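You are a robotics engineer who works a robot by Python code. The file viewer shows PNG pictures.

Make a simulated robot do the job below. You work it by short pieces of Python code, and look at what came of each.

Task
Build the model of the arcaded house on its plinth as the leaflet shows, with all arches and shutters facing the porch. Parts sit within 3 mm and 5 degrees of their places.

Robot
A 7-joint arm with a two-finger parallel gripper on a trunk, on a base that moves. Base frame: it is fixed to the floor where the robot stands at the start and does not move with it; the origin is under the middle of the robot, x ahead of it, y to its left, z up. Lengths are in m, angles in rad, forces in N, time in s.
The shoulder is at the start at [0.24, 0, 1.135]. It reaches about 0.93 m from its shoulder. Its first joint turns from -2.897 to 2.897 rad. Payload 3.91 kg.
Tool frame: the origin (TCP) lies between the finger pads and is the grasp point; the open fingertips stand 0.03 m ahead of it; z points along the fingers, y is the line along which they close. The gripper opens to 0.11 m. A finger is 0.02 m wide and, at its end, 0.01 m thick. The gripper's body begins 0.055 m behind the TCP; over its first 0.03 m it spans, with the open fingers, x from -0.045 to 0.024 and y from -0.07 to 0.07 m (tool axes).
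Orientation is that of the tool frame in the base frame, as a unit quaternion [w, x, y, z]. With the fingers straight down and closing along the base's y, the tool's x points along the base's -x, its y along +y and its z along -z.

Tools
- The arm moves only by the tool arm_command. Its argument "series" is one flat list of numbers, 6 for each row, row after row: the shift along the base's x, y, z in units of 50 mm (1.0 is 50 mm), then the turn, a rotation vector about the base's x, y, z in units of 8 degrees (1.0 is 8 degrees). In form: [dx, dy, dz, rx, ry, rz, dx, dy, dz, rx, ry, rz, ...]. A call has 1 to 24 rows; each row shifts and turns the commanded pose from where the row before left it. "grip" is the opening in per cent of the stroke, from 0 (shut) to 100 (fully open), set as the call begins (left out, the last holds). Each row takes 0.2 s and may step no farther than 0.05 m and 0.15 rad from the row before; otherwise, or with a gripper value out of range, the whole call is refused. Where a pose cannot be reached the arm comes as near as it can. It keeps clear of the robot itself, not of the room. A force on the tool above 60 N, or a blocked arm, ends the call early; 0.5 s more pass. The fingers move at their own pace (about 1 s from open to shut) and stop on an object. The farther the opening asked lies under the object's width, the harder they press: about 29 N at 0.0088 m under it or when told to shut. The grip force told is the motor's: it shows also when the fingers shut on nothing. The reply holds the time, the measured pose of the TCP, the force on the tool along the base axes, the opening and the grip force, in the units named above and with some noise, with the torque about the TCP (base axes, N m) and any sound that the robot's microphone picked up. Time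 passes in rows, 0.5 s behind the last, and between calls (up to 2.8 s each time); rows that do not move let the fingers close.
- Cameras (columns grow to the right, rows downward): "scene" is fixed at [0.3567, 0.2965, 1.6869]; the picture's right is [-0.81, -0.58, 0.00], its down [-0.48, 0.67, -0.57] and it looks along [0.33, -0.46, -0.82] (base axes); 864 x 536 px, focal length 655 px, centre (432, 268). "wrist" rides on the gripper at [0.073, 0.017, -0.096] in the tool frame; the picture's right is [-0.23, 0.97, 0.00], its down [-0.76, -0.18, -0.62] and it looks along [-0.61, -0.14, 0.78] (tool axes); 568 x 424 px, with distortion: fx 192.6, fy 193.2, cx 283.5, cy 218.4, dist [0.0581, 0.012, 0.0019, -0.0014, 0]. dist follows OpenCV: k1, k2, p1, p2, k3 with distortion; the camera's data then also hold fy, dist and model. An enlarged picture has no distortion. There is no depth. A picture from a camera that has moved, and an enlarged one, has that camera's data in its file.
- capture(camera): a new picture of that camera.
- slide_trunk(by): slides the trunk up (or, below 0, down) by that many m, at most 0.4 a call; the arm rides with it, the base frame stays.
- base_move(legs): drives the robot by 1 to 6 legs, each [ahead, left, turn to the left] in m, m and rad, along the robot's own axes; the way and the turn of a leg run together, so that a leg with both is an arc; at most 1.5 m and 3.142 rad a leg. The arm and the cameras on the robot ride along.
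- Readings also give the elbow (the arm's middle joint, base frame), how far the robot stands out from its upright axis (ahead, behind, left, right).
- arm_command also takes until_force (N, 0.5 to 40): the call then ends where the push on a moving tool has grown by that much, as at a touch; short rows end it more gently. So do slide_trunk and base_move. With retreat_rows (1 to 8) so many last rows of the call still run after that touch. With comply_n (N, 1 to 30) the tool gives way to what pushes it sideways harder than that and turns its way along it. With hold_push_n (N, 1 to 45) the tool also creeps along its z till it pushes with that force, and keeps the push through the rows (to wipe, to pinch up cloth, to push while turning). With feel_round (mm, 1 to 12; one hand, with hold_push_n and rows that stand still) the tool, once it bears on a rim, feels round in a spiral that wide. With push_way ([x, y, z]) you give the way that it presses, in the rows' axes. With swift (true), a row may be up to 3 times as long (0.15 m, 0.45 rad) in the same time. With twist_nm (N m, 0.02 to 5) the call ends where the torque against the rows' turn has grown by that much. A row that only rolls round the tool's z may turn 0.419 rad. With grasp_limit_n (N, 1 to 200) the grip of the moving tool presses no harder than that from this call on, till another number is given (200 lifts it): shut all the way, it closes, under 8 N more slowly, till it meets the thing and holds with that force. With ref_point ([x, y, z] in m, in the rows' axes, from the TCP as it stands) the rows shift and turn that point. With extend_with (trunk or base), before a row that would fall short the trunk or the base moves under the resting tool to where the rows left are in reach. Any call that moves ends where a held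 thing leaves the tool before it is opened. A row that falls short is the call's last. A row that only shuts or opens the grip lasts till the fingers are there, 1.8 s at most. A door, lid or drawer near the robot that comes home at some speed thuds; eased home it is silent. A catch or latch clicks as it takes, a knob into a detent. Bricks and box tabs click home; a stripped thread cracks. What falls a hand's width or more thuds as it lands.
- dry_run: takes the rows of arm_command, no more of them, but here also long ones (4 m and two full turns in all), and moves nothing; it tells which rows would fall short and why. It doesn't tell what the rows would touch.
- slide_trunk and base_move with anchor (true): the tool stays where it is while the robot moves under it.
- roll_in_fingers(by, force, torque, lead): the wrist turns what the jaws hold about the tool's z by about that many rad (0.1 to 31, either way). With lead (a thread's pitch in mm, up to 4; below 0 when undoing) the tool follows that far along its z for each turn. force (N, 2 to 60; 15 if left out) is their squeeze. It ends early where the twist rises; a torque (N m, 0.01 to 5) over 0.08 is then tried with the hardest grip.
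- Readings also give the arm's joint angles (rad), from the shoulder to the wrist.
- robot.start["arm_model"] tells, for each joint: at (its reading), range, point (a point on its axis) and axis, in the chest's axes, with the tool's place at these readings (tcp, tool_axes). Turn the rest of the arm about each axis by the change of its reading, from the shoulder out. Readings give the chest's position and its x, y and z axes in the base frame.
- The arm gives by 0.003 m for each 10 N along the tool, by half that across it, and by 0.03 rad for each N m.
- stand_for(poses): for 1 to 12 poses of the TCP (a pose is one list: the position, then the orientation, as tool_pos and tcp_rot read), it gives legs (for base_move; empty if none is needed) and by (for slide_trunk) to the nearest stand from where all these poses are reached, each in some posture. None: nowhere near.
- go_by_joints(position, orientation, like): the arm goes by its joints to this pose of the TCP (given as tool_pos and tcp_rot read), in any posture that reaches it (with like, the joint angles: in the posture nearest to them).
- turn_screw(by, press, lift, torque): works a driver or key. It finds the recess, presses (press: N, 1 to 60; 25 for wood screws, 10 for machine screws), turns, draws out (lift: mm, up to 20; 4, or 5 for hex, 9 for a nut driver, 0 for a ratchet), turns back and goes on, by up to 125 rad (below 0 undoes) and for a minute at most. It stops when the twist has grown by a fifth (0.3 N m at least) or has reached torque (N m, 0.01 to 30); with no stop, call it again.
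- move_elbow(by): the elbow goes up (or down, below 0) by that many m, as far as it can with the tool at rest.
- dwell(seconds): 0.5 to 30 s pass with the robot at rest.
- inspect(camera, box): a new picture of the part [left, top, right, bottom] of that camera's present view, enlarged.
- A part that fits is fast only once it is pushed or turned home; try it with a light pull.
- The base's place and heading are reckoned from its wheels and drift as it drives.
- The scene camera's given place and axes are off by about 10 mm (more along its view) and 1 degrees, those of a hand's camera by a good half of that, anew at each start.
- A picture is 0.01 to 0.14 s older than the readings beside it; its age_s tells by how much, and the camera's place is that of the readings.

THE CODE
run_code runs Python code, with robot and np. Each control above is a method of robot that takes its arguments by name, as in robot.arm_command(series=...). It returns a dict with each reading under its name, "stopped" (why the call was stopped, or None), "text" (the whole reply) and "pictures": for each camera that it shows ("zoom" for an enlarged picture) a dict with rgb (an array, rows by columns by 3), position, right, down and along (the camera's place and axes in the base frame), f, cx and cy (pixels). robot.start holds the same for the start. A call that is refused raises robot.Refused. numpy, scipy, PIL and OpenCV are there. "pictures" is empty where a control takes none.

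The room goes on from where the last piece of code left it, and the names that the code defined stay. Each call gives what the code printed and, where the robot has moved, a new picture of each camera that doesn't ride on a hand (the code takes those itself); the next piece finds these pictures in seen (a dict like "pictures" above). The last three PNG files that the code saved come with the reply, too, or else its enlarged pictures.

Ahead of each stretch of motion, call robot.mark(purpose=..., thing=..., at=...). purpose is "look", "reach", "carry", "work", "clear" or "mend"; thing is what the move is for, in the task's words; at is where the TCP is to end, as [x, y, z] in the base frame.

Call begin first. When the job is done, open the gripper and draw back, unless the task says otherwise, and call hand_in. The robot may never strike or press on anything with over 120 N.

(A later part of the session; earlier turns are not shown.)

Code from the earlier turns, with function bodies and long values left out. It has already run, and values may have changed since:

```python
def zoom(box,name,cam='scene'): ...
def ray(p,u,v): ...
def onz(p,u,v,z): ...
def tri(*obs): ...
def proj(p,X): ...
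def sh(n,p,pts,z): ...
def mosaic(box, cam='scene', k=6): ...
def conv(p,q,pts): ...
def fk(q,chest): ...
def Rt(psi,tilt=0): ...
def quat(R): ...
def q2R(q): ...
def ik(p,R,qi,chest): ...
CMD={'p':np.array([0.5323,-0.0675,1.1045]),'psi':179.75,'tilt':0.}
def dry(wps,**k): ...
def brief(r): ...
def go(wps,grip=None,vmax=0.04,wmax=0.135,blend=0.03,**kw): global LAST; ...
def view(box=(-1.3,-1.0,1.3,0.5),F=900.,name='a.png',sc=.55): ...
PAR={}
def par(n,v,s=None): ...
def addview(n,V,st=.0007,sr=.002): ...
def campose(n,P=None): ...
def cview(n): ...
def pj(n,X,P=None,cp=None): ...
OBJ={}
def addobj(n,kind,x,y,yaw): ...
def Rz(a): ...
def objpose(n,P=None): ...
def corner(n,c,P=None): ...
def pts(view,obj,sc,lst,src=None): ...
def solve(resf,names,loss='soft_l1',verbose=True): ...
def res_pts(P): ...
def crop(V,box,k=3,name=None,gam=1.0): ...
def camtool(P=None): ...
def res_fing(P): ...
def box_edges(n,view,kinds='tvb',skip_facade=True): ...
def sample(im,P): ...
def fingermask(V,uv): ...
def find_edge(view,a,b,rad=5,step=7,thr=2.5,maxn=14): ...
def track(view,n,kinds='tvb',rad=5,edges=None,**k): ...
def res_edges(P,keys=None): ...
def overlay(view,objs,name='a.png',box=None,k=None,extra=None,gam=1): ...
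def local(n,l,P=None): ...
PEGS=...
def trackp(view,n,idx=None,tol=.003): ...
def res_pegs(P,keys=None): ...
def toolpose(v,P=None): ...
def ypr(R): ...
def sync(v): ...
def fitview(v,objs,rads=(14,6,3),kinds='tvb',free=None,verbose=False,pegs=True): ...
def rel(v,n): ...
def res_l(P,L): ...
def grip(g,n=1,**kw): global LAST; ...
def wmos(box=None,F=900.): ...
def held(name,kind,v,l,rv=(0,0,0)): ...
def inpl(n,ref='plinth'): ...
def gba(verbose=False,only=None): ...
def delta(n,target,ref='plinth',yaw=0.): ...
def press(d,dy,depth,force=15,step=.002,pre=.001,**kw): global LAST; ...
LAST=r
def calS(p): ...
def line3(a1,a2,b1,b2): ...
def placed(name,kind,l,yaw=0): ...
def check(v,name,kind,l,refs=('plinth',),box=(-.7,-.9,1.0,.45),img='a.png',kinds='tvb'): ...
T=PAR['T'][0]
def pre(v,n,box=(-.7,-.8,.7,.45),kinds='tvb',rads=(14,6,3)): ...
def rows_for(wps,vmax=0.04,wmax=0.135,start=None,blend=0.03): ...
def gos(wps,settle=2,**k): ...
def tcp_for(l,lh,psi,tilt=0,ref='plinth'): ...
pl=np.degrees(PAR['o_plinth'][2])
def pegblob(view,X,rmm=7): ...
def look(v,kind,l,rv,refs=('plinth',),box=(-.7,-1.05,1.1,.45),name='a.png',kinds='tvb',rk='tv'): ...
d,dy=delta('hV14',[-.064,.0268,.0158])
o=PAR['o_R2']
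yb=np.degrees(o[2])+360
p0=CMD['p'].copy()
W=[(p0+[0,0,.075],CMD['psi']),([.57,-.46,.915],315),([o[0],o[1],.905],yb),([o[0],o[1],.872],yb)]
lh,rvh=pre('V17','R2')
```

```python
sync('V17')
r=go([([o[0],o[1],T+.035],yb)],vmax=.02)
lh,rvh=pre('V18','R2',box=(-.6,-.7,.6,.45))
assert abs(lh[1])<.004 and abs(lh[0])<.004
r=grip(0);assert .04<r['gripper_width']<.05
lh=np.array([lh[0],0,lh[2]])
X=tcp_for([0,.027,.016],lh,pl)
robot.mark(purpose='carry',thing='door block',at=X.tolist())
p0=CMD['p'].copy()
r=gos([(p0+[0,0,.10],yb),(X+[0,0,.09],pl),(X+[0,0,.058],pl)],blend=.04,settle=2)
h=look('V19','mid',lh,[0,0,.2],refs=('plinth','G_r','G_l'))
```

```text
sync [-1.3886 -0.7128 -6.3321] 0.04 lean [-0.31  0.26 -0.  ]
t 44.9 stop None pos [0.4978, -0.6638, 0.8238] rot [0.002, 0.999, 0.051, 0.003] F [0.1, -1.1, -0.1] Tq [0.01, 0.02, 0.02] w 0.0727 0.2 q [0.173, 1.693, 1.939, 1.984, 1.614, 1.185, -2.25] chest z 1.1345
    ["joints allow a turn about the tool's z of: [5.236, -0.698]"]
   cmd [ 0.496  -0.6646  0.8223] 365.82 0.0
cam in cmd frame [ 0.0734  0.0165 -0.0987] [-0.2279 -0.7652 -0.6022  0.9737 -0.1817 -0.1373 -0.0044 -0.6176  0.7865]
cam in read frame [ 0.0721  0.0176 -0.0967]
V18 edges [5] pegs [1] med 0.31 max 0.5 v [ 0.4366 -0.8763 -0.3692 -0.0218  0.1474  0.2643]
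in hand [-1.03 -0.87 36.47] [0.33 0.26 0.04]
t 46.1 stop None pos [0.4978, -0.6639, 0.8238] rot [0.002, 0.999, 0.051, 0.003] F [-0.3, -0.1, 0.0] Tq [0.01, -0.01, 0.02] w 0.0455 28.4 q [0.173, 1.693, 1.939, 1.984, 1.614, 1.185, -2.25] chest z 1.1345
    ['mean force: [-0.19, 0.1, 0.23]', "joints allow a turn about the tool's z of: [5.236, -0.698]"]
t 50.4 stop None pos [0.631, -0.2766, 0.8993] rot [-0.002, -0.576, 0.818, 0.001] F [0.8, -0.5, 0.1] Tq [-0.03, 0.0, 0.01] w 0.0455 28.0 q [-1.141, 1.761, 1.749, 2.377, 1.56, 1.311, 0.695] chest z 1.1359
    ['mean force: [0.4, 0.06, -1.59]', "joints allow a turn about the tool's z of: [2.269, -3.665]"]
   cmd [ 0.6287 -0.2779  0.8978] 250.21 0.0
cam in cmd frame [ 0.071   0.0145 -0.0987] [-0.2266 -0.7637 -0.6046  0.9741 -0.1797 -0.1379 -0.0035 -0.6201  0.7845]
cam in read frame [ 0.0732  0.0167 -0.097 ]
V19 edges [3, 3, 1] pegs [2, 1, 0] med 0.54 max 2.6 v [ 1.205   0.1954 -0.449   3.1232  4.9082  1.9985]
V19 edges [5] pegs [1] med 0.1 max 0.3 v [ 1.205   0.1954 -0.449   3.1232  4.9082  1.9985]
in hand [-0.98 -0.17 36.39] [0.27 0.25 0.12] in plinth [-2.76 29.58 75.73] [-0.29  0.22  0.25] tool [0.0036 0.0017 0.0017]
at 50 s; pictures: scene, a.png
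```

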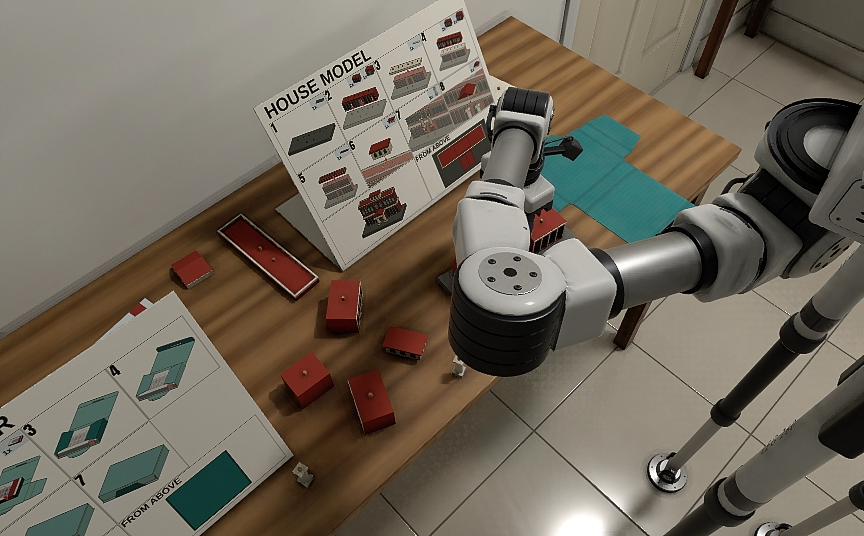

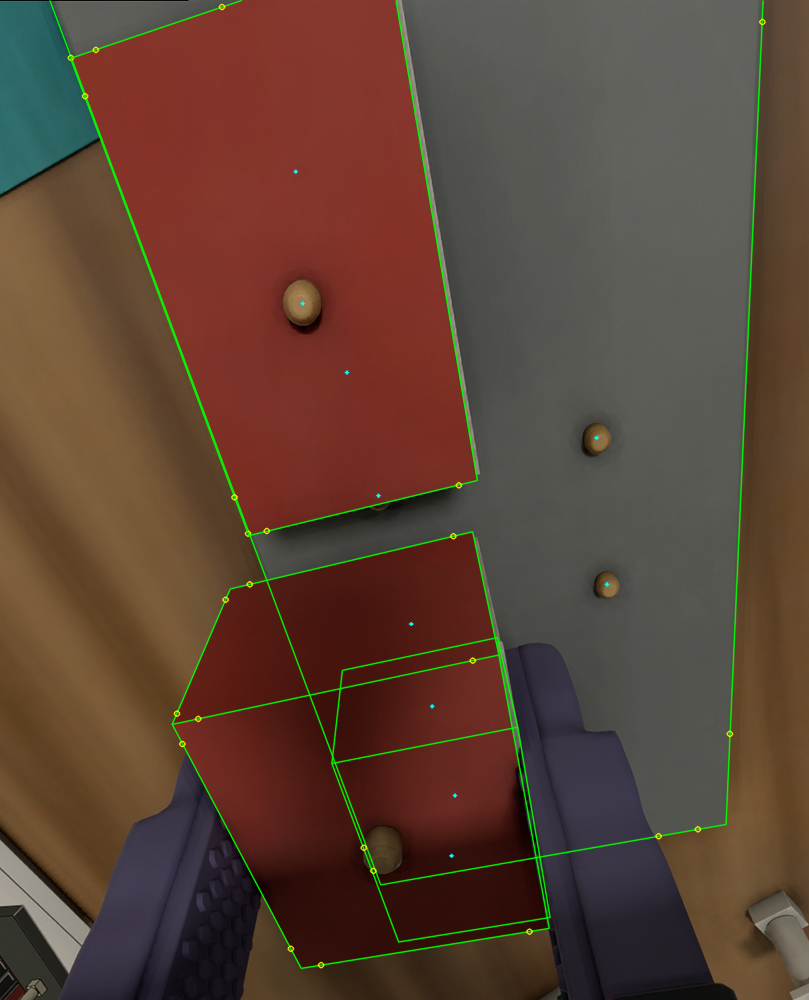

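```python
lh,rvh=rel('V19','hV19')
d,dy=delta('hV19',[.0001,.027,.065])
r=gos([(CMD['p']+d,CMD['psi']+dy*.7)],vmax=.008,settle=1)
h=look('V20','mid',lh,rvh,refs=('plinth','G_r'))
```

```text
t 51.4 stop None pos [0.6277, -0.2773, 0.8887] rot [-0.003, -0.572, 0.82, 0.001] F [0.0, 0.3, -1.2] Tq [0.01, -0.01, 0.02] w 0.0455 28.8 q [-1.136, 1.749, 1.778, 2.384, 1.592, 1.299, 0.688] chest z 1.136
    ["joints allow a turn about the tool's z of: [2.269, -3.665]"]
   cmd [ 0.6253 -0.2797  0.8871] 250.03 0.0
cam in cmd frame [ 0.0691  0.0153 -0.0991] [-0.2305 -0.763  -0.6039  0.9731 -0.1831 -0.1401 -0.0037 -0.62    0.7847]
cam in read frame [ 0.0726  0.017  -0.0971]
V20 edges [3, 3] pegs [2, 1] med 0.47 max 1.3 v [ 0.6802 -0.7558 -0.0264  1.7924  2.3996  3.1198]
V20 edges [5] pegs [1] med 0.09 max 0.3 v [ 0.6802 -0.7558 -0.0264  1.7924  2.3996  3.1198]
in hand [-0.96 -0.15 36.35] [0.24 0.26 0.11] in plinth [-0.62 26.55 65.89] [-0.17  0.2  -0.1 ] tool [0.0033 0.0026 0.0025]
at 51 s; pictures: scene, a.png
```

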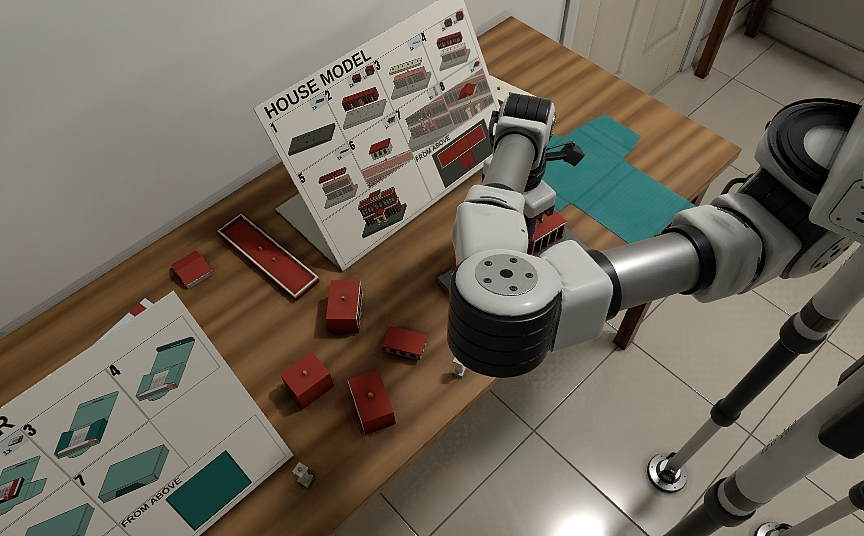

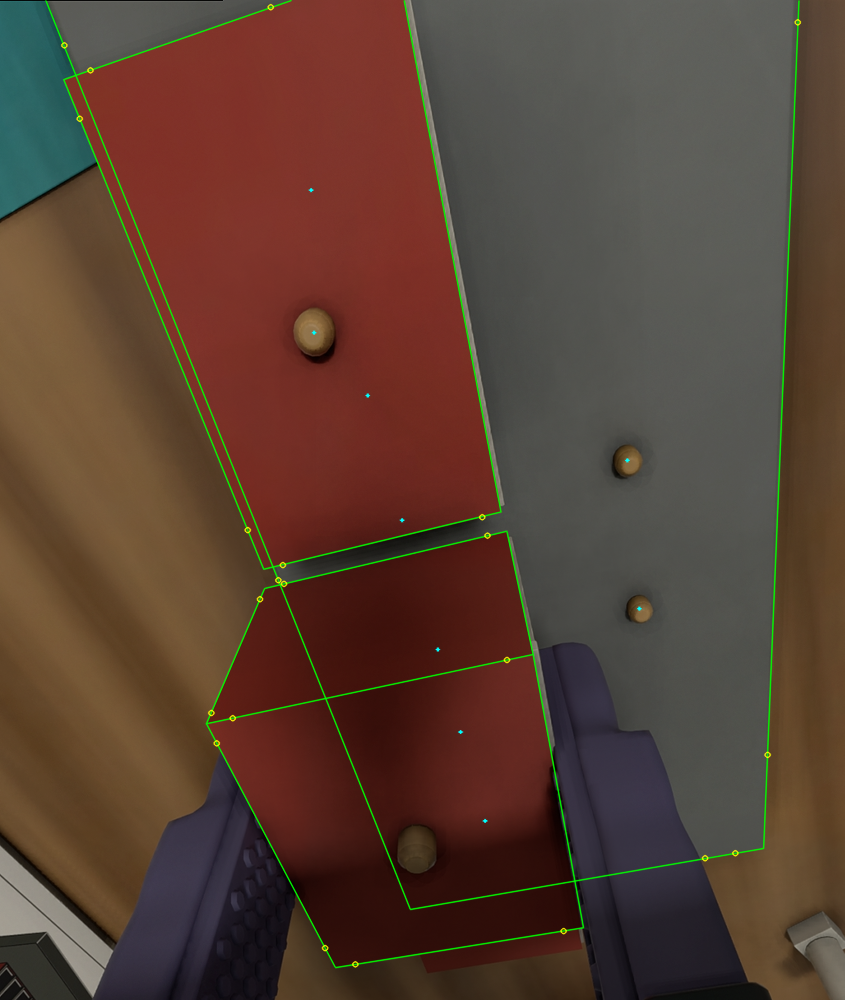

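```python
def lower(d,dy,depth,force=6,step=.005):
    global LAST
    n=int(np.ceil(depth/step))
    rows=[[d[0]/.05,d[1]/.05,0,0,0,dy/8]]+[[0,0,-depth/n/.05,0,0,0]]*n+[[0]*6]
    r=robot.arm_command(series=np.array(rows,float).ravel().tolist(),until_force=force);LAST=r
    CMD['p']=CMD['p']+[d[0],d[1],-depth];CMD['psi']+=dy;brief(r)
    if r['stopped']: CMD['p'][2]=r['tool_pos'][2]
    return r
d,dy=delta('hV20',[.0001,.027,.0255])
r=lower(d,dy*.5,-d[2])
h=look('V21','mid',lh,rvh,refs=('plinth','G_r'))
```

```text
t 53.8 stop None pos [0.6272, -0.2795, 0.8484] rot [-0.003, -0.572, 0.82, 0.001] F [1.0, 0.2, -1.1] Tq [0.01, 0.0, 0.02] w 0.0455 28.8 q [-1.11, 1.7, 1.874, 2.367, 1.693, 1.267, 0.663] chest z 1.129
    ["joints allow a turn about the tool's z of: [2.269, -3.665]"]
cam in cmd frame [ 0.07    0.0161 -0.0974] [-0.232  -0.7629 -0.6034  0.9727 -0.1844 -0.1406 -0.0039 -0.6197  0.7849]
cam in read frame [ 0.0719  0.0175 -0.0953]
V21 edges [2, 3] pegs [2, 1] med 0.42 max 2.0 v [ 0.6136 -0.5044  0.8061  2.1539  3.6712  4.2135]
V21 edges [4] pegs [1] med 0.11 max 0.3 v [ 0.6136 -0.5044  0.8061  2.1539  3.6712  4.2135]
in hand [-1.12 -0.17 36.45] [0.22 0.36 0.14] in plinth [ 0.65 25.89 24.47] [-0.29  0.27 -0.05] tool [0.0021 0.0023 0.0016]
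at 54 s; pictures: scene, a.png
```

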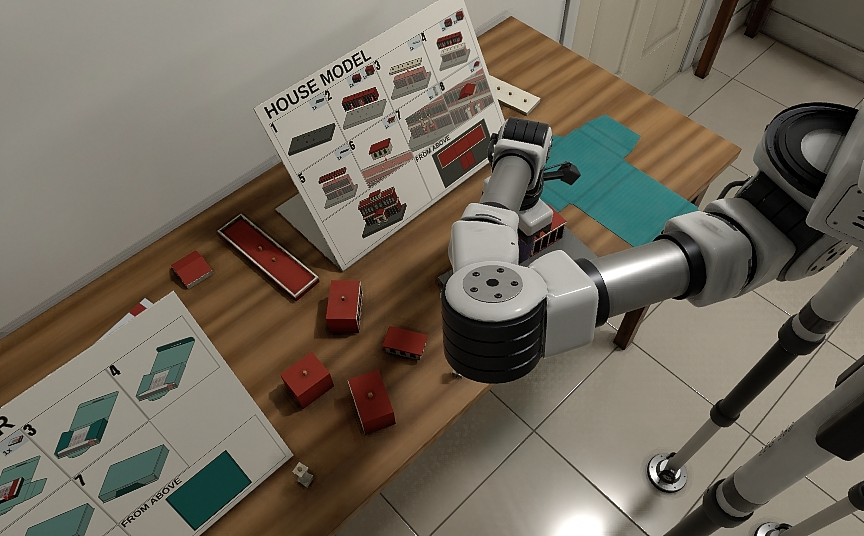

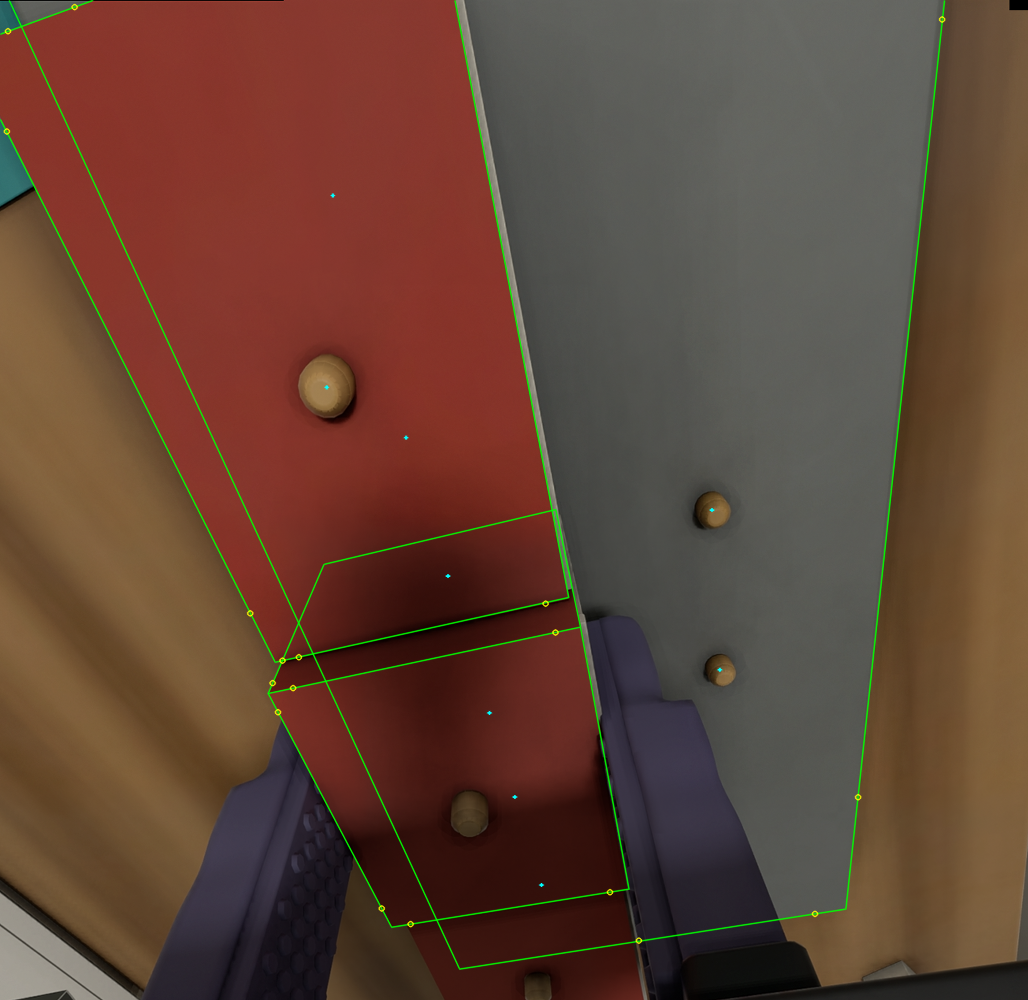

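```python
d,dy=delta('hV21',[.0001,.027,.016]);print(d,dy)
robot.mark(purpose='work',thing='door block',at=(CMD['p']+d).tolist())
r=press(d,0,-d[2]+.004,force=15,pre=.0005)
h=look('V22','mid',lh,rvh,refs=('plinth','G_r'),kinds='t')
```

```text
[ 0.0012  0.0001 -0.0085] 0.04553498607681118
t 56.0 stop None pos [0.6294, -0.2789, 0.84] rot [-0.003, -0.572, 0.82, 0.001] F [0.4, 4.9, 11.8] Tq [-0.03, 0.08, 0.0] w 0.0455 29.4 q [-1.1, 1.686, 1.897, 2.354, 1.716, 1.258, 0.661] chest z 1.1302
    ['mean force: [-0.04, 5.82, 11.82]', "joints allow a turn about the tool's z of: [2.269, -3.84]"]
   cmd [ 0.6267 -0.2804  0.8342]
cam in cmd frame [ 0.0702  0.0146 -0.1013] [-0.231  -0.7633 -0.6034  0.9729 -0.1839 -0.1399 -0.0042 -0.6193  0.7851]
cam in read frame [ 0.0729  0.0167 -0.0951]
V22 edges [2, 2] pegs [2, 1] med 0.33 max 3.1 v [-0.0802  0.0929  0.7889  0.7251  4.7485  3.8758]
V22 edges [3] pegs [1] med 0.4 max 0.7 v [-0.0802  0.0929  0.7889  0.7251  4.7485  3.8758]
in hand [-0.98  1.34 34.82] [-1.02  1.65  0.78] in plinth [ 0.4  26.03 17.33] [-1.58  1.45  0.62] tool [0.0026 0.0021 0.0053]
at 56 s; pictures: scene, a.png
```

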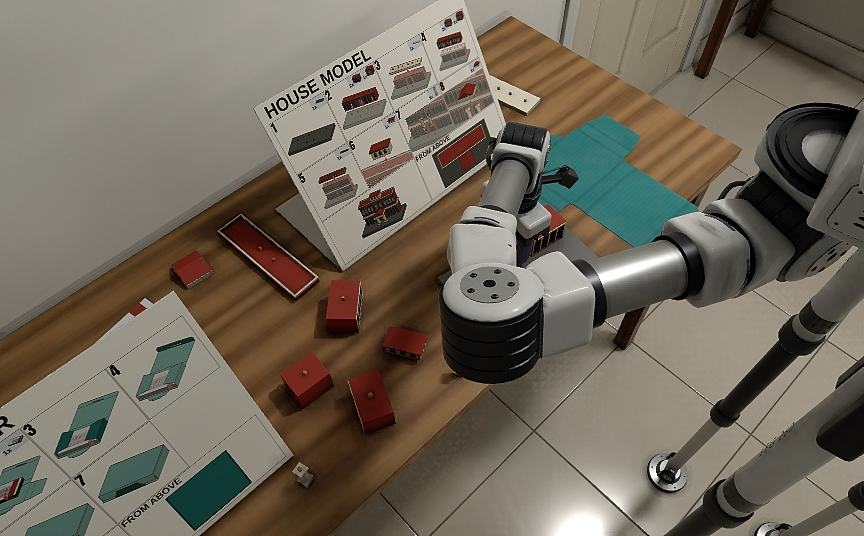

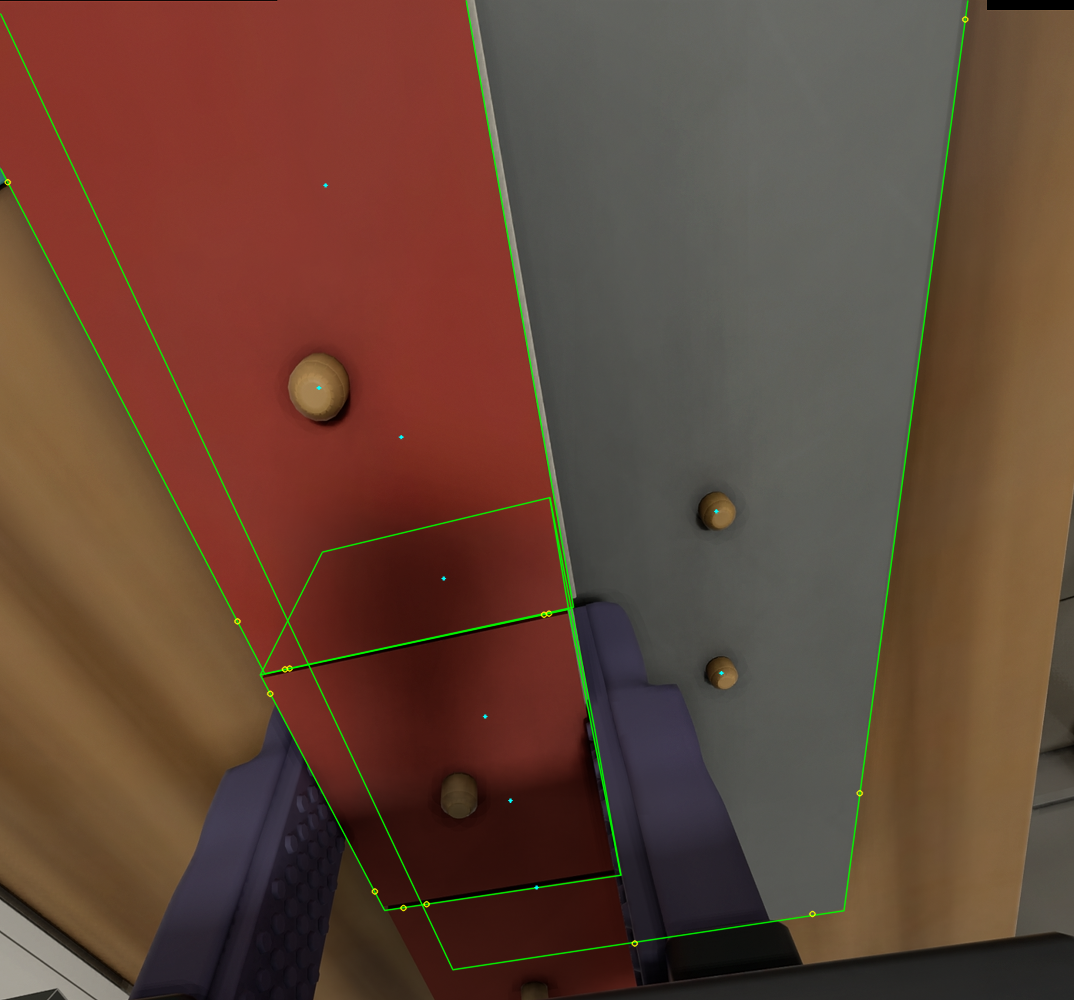

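```python
LEAF=[(np.array([.8477,-.105,.79]),np.array([.7631,-.5189,.79]),np.array([.9939,-.1348,1.0526])),(np.array([.7065,.1793,.79]),np.array([.7923,.5926,.79]),np.array([.852,.1491,1.0545]))]
def dleaf(X):
    out=[]
    for a,b,c in LEAF:
        e1=b-a;e2=c-a;l1=np.linalg.norm(e1);l2=np.linalg.norm(e2);e1=e1/l1;e2=e2/l2
        Y=X-a;q=np.clip(Y@e1,0,l1)[:,None]*e1+np.clip(Y@e2,0,l2)[:,None]*e2;out.append(np.linalg.norm(Y-q,axis=1))
    return np.min(out,0)
def boxpts(x0,x1,y0,y1,z0,z1,n=6): return np.array(np.meshgrid(np.linspace(x0,x1,n),np.linspace(y0,y1,n),np.linspace(z0,z1,n))).reshape(3,-1).T
HAND=np.vstack([boxpts(-.03,.03,-.058,.058,-.11,-.06),boxpts(-.062,-.02,-.022,.022,-.11,-.06),boxpts(.03,.10,-.005,.045,-.125,-.075),boxpts(-.012,.012,-.055,.055,-.06,.023)])
def clear(wps,load=None,start=None,**k):
    rows,Q=rows_for(wps,start=start,**k);res=[];chest=np.array(LAST['chest position']);S=chest+[.1,0,0]
    for q in Q:
        R=Rt(q[3],q[4]);w=q[:3]-R[:,2]*.205
        dv=w-S;D=np.linalg.norm(dv);left=np.cross([0,0,1],dv);left/=np.linalg.norm(left);hh=np.sqrt(max(.37**2-D*D/4,0))
        el=S+dv/2+left*hh*.95+np.array([0,0,.25*hh])
        fa=dleaf(el+np.linspace(0,1,15)[:,None]*(w-el)).min()-.05;wr=dleaf(q[:3]-R[:,2]*np.linspace(.11,.22,6)[:,None]).min()-.048
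        res.append([dleaf(q[:3]+HAND@R.T).min(),wr,fa,dleaf(q[:3]+load@R.T).min() if load is not None else 1,D])
    res=np.array(res);print('rows',len(rows),'min clear hand,wrist,forearm,load',res[:,:4].min(0).round(3),'at',res[:,:4].argmin(0),'reach',res[:,4].min().round(3),res[:,4].max().round(3))
robot.mark(purpose='clear',thing='door block',at=(CMD['p']+[0,0,.07]).tolist())
r=grip(68)
CMD['p']+=[.0022,.0018,.001]
placed('G_m','mid',[.0002,.0268,.016])
o=PAR['o_slab'];ys=np.degrees(o[2]);p0=CMD['p'].copy()
W=[(p0+[0,0,.08],CMD['psi']),([.70,-.57,.915],200),([.85,-.64,.885],ys),([o[0],o[1],.85],ys)]
clear(W+[([o[0],o[1],.812],ys)],blend=.05);dry(W+[([o[0],o[1],.812],ys)],blend=.05)
X=tcp_for([0,.027,.061],[0,0,.025],pl)
W2=[([o[0]-.005,o[1]-.005,.885],ys),([.69,-.61,.925],185),([.63,-.40,.93],240),(X+[0,0,.05],pl),(X+[0,0,.02],pl)]
clear(W2,boxpts(-.102,.102,-.026,.026,.015,.025),start=dict(p=np.array([o[0],o[1],.812]),psi=ys,tilt=0),blend=.05)
```

```text
t 57.9 stop None pos [0.6294, -0.2789, 0.8402] rot [-0.003, -0.572, 0.82, 0.001] F [-0.6, 0.2, 0.2] Tq [0.03, 0.0, 0.01] w 0.0744 0.1 q [-1.101, 1.689, 1.897, 2.356, 1.716, 1.257, 0.661] chest z 1.1301
    ['mean force: [-0.05, 0.5, -0.12]', "joints allow a turn about the tool's z of: [2.269, -3.84]"]
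rows 17 min clear hand,wrist,forearm,load [0.029 0.039 0.012 1.   ] at [13 17 17  0] reach 0.331 0.695
every row is in reach
rows 18 min clear hand,wrist,forearm,load [0.032 0.039 0.012 0.037] at [3 0 0 7] reach 0.33 0.695
at 58 s; pictures: scene
```

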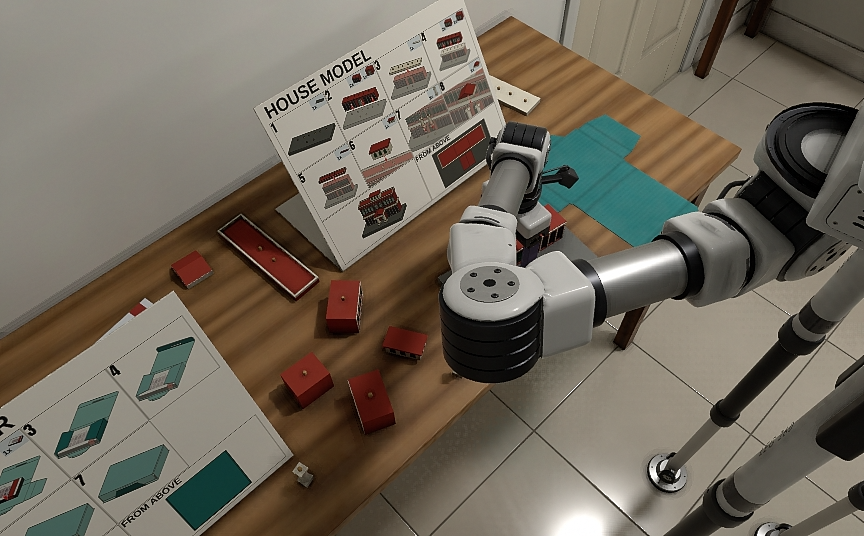

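```python
robot.mark(purpose='reach',thing='floor slab',at=[o[0],o[1],T+.025])
r=gos(W,settle=1,blend=.05,vmax=.036)
print(r['elbow'])
lh,rvh=pre('V23','slab',box=(-.9,-1.05,.9,.45))
print(toolpose('V23')[0]-CMD['p'])
z=zoom([400,0,688,180],'b.png')
```

```text
t 62.1 stop None pos [0.8804, -0.6296, 0.8506] rot [0.001, 0.018, 1.0, 0.001] F [0.4, 0.6, -0.1] Tq [0.03, -0.03, -0.02] w 0.0744 0.2 q [0.145, 1.527, 1.744, 0.822, 1.485, 1.417, 2.21] chest z 1.1301
    ["joints allow a turn about the tool's z of: [0.698, -5.236]"]
   cmd [ 0.8817 -0.6314  0.85  ] 178.14 0.0
[0.6487, -0.3544, 1.1082]
cam in cmd frame [ 0.0738  0.0187 -0.0965] [-0.2316 -0.7616 -0.6052  0.9728 -0.1832 -0.1417 -0.0029 -0.6216  0.7834]
cam in read frame [ 0.0723  0.0169 -0.096 ]
V23 edges [4] pegs [6] med 0.28 max 0.8 v [ 0.6626  0.711   0.7817  0.3754 -1.2608  0.382 ]
in hand [ 0.26 -2.41 63.57] [ 0.2  -0.06  0.25]
[0.0003 0.0022 0.0009]
at 62 s; pictures: scene, a.png, b.png
```

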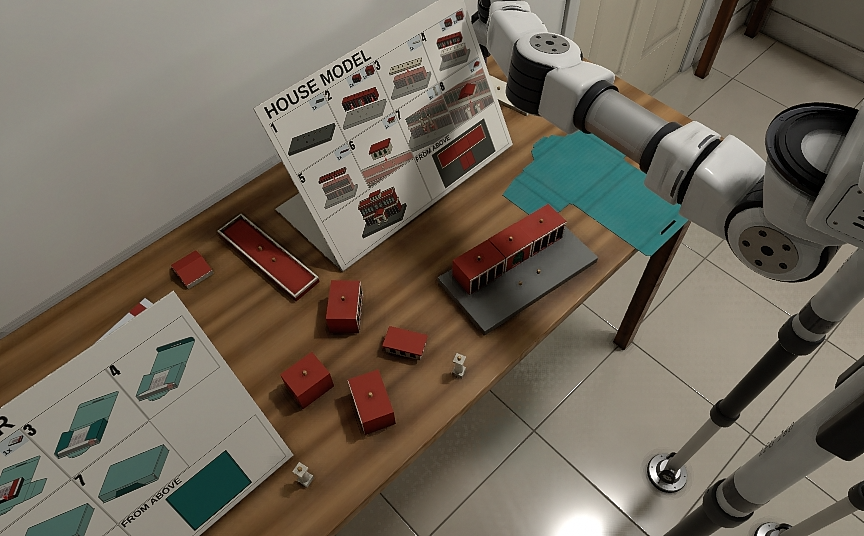

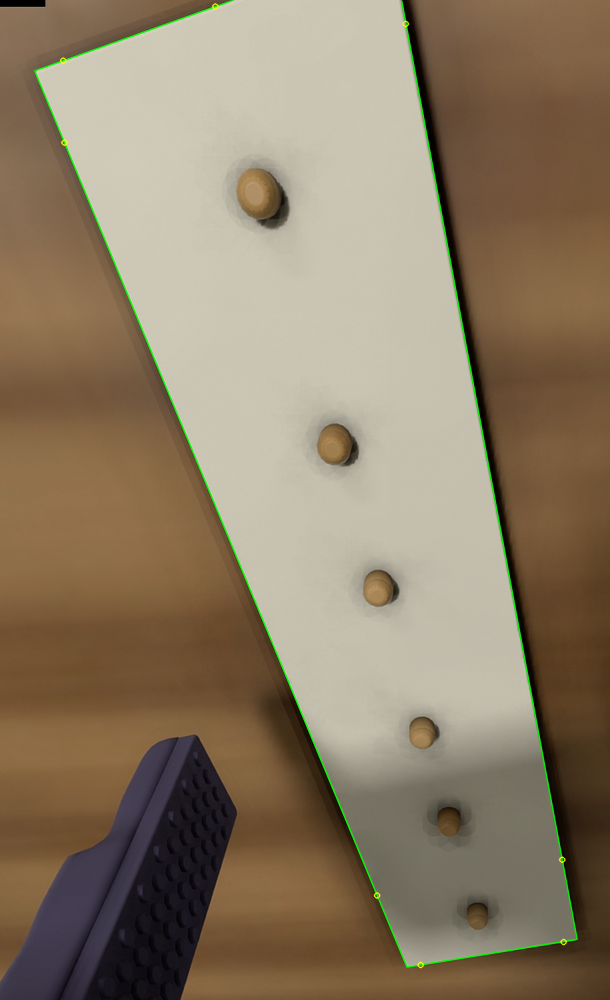

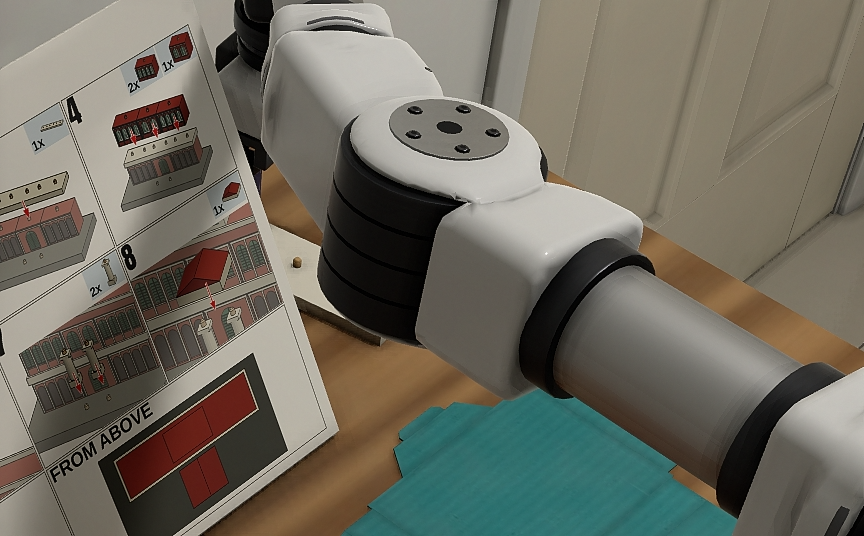

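```python
d=Rt(CMD['psi'])@np.array([lh[0],lh[1],0])
r=lower(d,0,lh[2]-.025,force=4)
lh,rvh=pre('V24','slab',box=(-.9,-1.05,.9,.45))
```

```text
t 64.3 stop None pos [0.8821, -0.6342, 0.8135] rot [0.0, 0.019, 1.0, 0.0] F [0.7, 0.4, 0.8] Tq [0.01, 0.01, 0.0] w 0.0744 0.1 q [0.187, 1.471, 1.759, 0.747, 1.501, 1.372, 2.238] chest z 1.1301
    ["joints allow a turn about the tool's z of: [0.698, -5.236]"]
cam in cmd frame [ 0.0724  0.0159 -0.0984] [-0.2317 -0.7607 -0.6064  0.9727 -0.1821 -0.1432 -0.0015 -0.623   0.7821]
cam in read frame [ 0.0733  0.0158 -0.0963]
V24 edges [3] pegs [6] med 0.43 max 0.9 v [-0.3848  0.6752  0.355   0.972   0.6776  0.2023]
in hand [ 0.21  3.24 26.45] [ 0.13 -0.04  0.27]
at 64 s; pictures: scene, a.png
```

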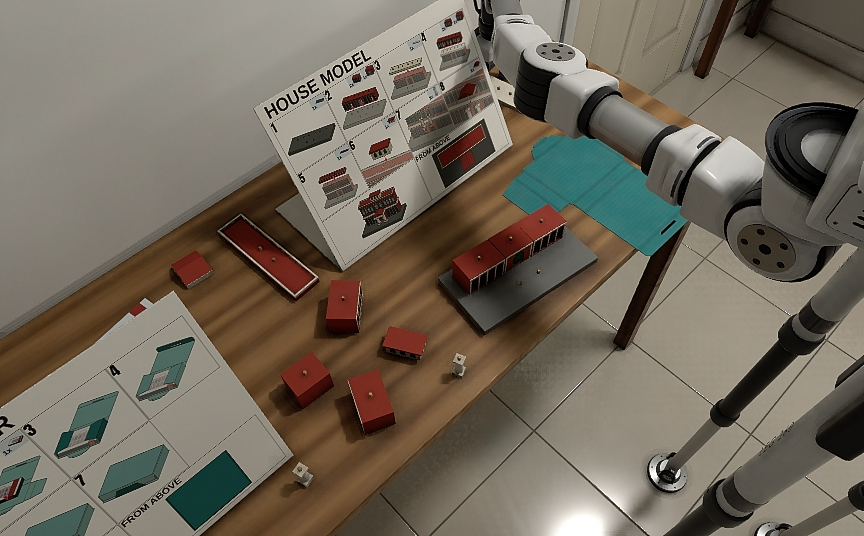

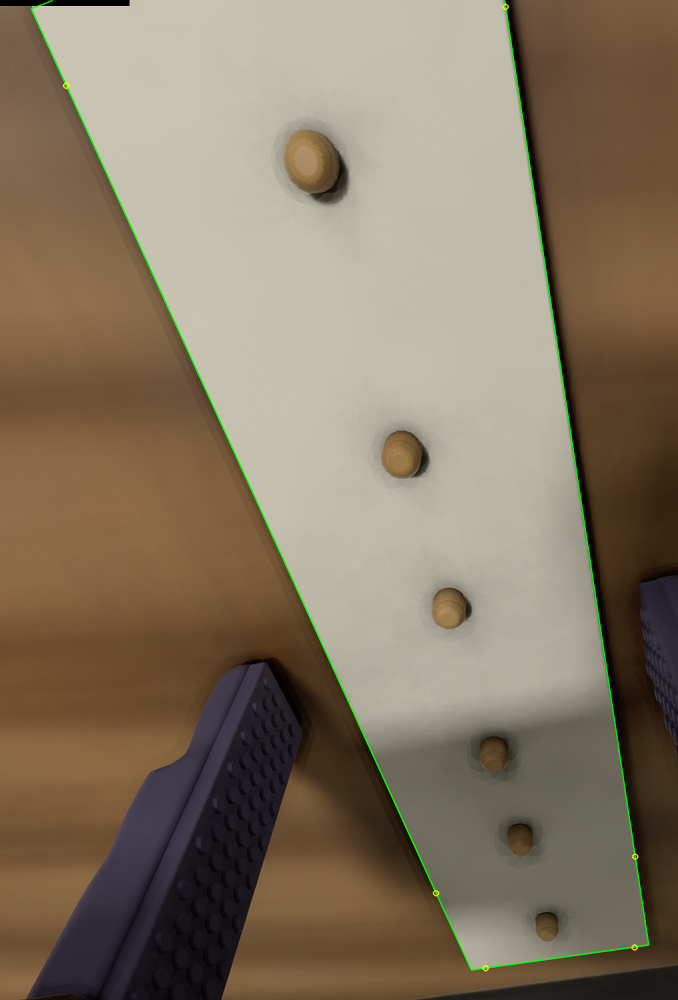

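```python
def close_trim(lh,dz,fy=.8,n=5):
    global LAST
    d=Rt(CMD['psi'],CMD['tilt'])@np.array([0,lh[1]*fy,0])+[0,0,-dz]
    r=robot.arm_command(series=list(d/.05)+[0,0,0]+[0]*6*n,grip=0);LAST=r;CMD['p']=CMD['p']+d;brief(r);return r
r=close_trim(lh,.0015)
assert .047<r['gripper_width']<.054 and r['finger_force']>20
addview('V25',view((-.9,-1.05,.9,.45),name=None),.001,.002)
held('h25','slab','V25',[0.0002,0,.025],[0,0,.2]);fitview('V25',['h25'],free=['o_h25'],kinds='t');lh,rvh=rel('V25','h25');print(lh,rvh)
X=tcp_for([0,.027,.061],lh,pl);p0=CMD['p'].copy()
robot.mark(purpose='carry',thing='floor slab',at=X.tolist())
W2=[(p0+[-.005,-.004,.075],ys),([.69,-.61,.925],185),([.63,-.40,.93],240),(X+[0,0,.05],pl),(X+[0,0,.018],pl)]
r=gos(W2,blend=.05,vmax=.035,settle=3)
h=look('V26','slab',lh,rvh,refs=('plinth',),kinds='t',box=(-.9,-1.05,1.1,.45))
```

```text
t 65.5 stop None pos [0.8814, -0.6321, 0.8116] rot [0.001, 0.019, 1.0, 0.001] F [-0.3, 0.4, -1.2] Tq [0.0, -0.03, -0.02] w 0.0517 29.1 q [0.176, 1.471, 1.761, 0.761, 1.503, 1.368, 2.234] chest z 1.1301
    ['mean force: [-0.02, -0.24, 0.05]', "joints allow a turn about the tool's z of: [0.698, -5.236]"]
cam in cmd frame [ 0.0717  0.0173 -0.0982] [-0.2324 -0.7609 -0.6058  0.9727 -0.1832 -0.1429 -0.0023 -0.6223  0.7827]
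cam in read frame [ 0.0715  0.018  -0.0966]
V25 edges [3] pegs [6] med 0.14 max 1.9 v [0. 0. 0. 0. 0. 0.]
[-0.0001 -0.0001  0.0253] [ 0.3983 -0.0427  0.2433]
t 70.2 stop None pos [0.6299, -0.2776, 0.8926] rot [-0.005, -0.574, 0.819, 0.0] F [0.1, 0.5, -0.6] Tq [0.01, 0.03, 0.0] w 0.0517 28.3 q [-1.143, 1.766, 1.754, 2.386, 1.56, 1.3, 0.691] chest z 1.13
    ['mean force: [-0.01, -0.05, -0.83]', "joints allow a turn about the tool's z of: [2.269, -3.665]"]
   cmd [ 0.6289 -0.277   0.8917] 250.21 0.0
cam in cmd frame [ 0.0727  0.0174 -0.0971] [-0.2278 -0.7656 -0.6016  0.9736 -0.1802 -0.1393 -0.0017 -0.6176  0.7865]
cam in read frame [ 0.0733  0.0188 -0.0955]
V26 edges [2] pegs [2] med 0.41 max 0.7 v [-0.0153 -0.4978  0.8989  2.4992  1.0567  1.7007]
V26 edges [3] pegs [6] med 0.3 max 1.2 v [-0.0153 -0.4978  0.8989  2.4992  1.0567  1.7007]
in hand [-0.06 -0.04 25.31] [ 0.21 -0.02  0.24] in plinth [ 0.33 26.41 80.34] [-0.07 -0.22  0.29] tool [-0.0005 -0.      0.0013]
at 70 s; pictures: scene, a.png
```

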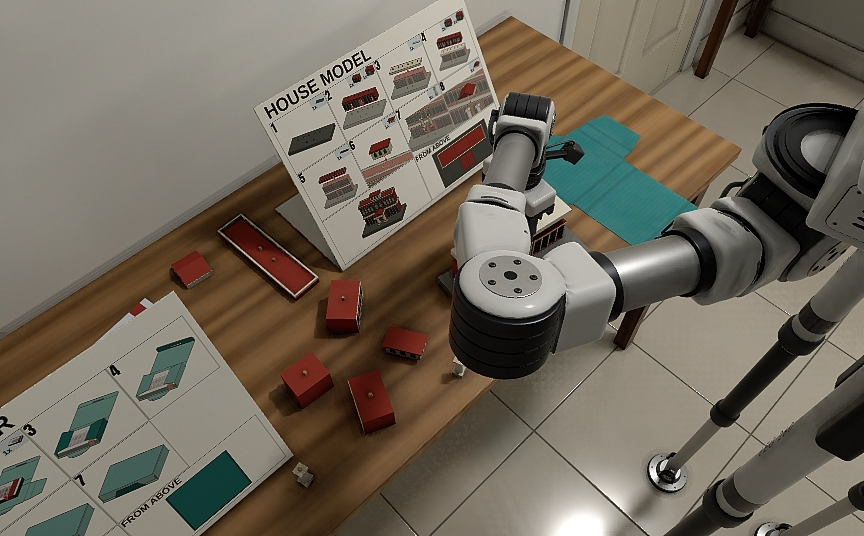

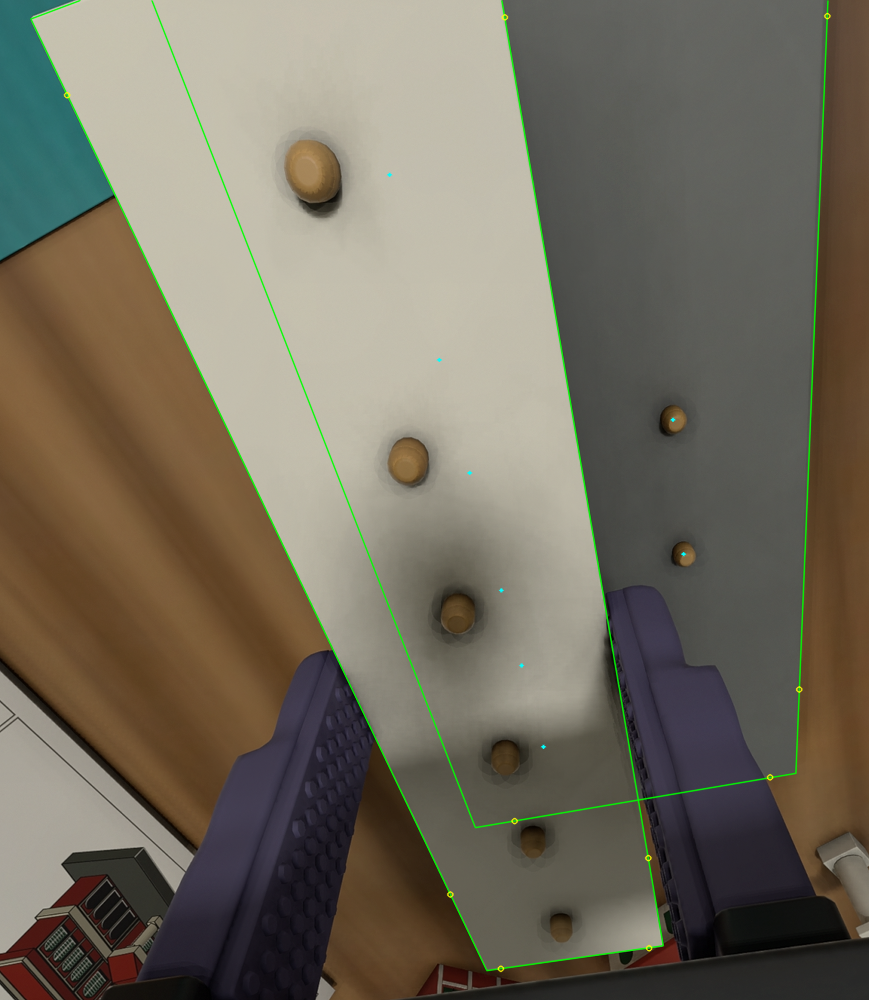

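```python
lh,rvh=rel('V26','hV26')
d,dy=delta('hV26',[.0002,.027,.0700],yaw=-.15)
r=gos([(CMD['p']+d,CMD['psi']+dy*.8)],vmax=.006,settle=1)
h=look('V27','slab',lh,rvh,refs=('plinth',),kinds='t',box=(-.9,-1.05,1.1,.45))
```

```text
t 71.5 stop None pos [0.6284, -0.2767, 0.8832] rot [-0.004, -0.571, 0.821, -0.001] F [0.0, -0.4, -0.9] Tq [-0.01, 0.02, 0.01] w 0.0517 29.4 q [-1.136, 1.752, 1.785, 2.381, 1.59, 1.29, 0.698] chest z 1.13
    ["joints allow a turn about the tool's z of: [2.269, -3.665]"]
   cmd [ 0.6295 -0.2771  0.8813] 249.86 0.0
cam in cmd frame [ 0.0738  0.0177 -0.0976] [-0.2324 -0.7657 -0.5997  0.9726 -0.1844 -0.1416 -0.0022 -0.6162  0.7877]
cam in read frame [ 0.0746  0.0165 -0.0951]
V27 edges [2] pegs [2] med 0.17 max 0.2 v [ 0.5768  1.3031  0.351   2.2357 -1.4263  3.1274]
V27 edges [3] pegs [6] med 0.32 max 1.1 v [ 0.5768  1.3031  0.351   2.2357 -1.4263  3.1274]
in hand [-0.06 -0.04 25.3 ] [ 0.21 -0.03  0.24] in plinth [-0.36 27.03 69.84] [ 0.01 -0.28 -0.26] tool [-0.0003  0.0005  0.0011]
at 72 s; pictures: scene, a.png
```

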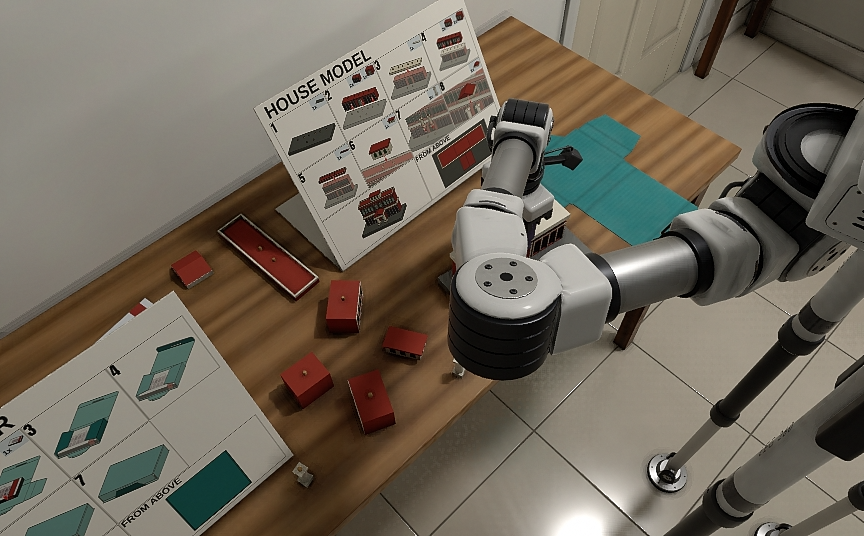

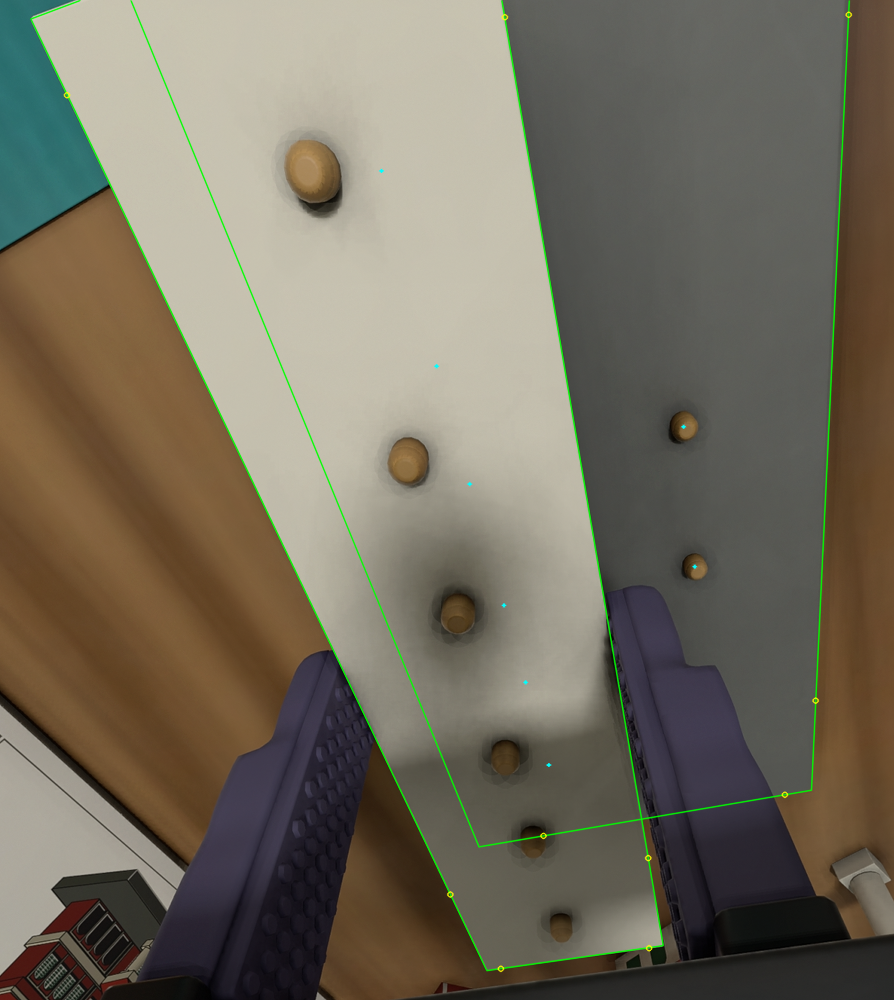

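```python
d,dy=delta('hV27',[.0002,.027,.061],yaw=-.15);print(d,dy)
robot.mark(purpose='work',thing='floor slab',at=(CMD['p']+d).tolist())
r=press(d*[.8,.8,1],0,-d[2]+.0035,force=14,pre=.0005)
h=look('V28','slab',lh,rvh,refs=('plinth',),kinds='t',box=(-.9,-1.05,1.1,.45))
```

```text
[-0.0002 -0.0005 -0.0088] 0.1070189976961852
t 73.7 stop None pos [0.6291, -0.2784, 0.8737] rot [-0.003, -0.571, 0.821, -0.001] F [-2.6, 0.1, 11.0] Tq [0.08, -0.04, 0.03] w 0.0517 29.2 q [-1.124, 1.742, 1.812, 2.375, 1.62, 1.279, 0.686] chest z 1.129
    ['mean force: [-1.76, 0.78, 10.78]', "joints allow a turn about the tool's z of: [2.269, -3.665]"]
   cmd [ 0.6294 -0.2775  0.869 ]
cam in cmd frame [ 0.0734  0.0169 -0.1007] [-0.2333 -0.7635 -0.6022  0.9724 -0.1847 -0.1425 -0.0025 -0.6188  0.7855]
cam in read frame [ 0.0731  0.0169 -0.0955]
V28 edges [2] pegs [2] med 0.25 max 0.4 v [-0.3217 -0.3012  0.0135  2.2555 -0.149   4.0788]
V28 edges [3] pegs [6] med 0.27 max 1.3 v [-0.3217 -0.3012  0.0135  2.2555 -0.149   4.0788]
in hand [-0.08 -0.03 25.28] [0.2  0.29 0.23] in plinth [ 1.12 27.39 60.53] [-0.04  0.2  -0.26] tool [-0.0003 -0.0007  0.0041]
at 74 s; pictures: scene, a.png
```

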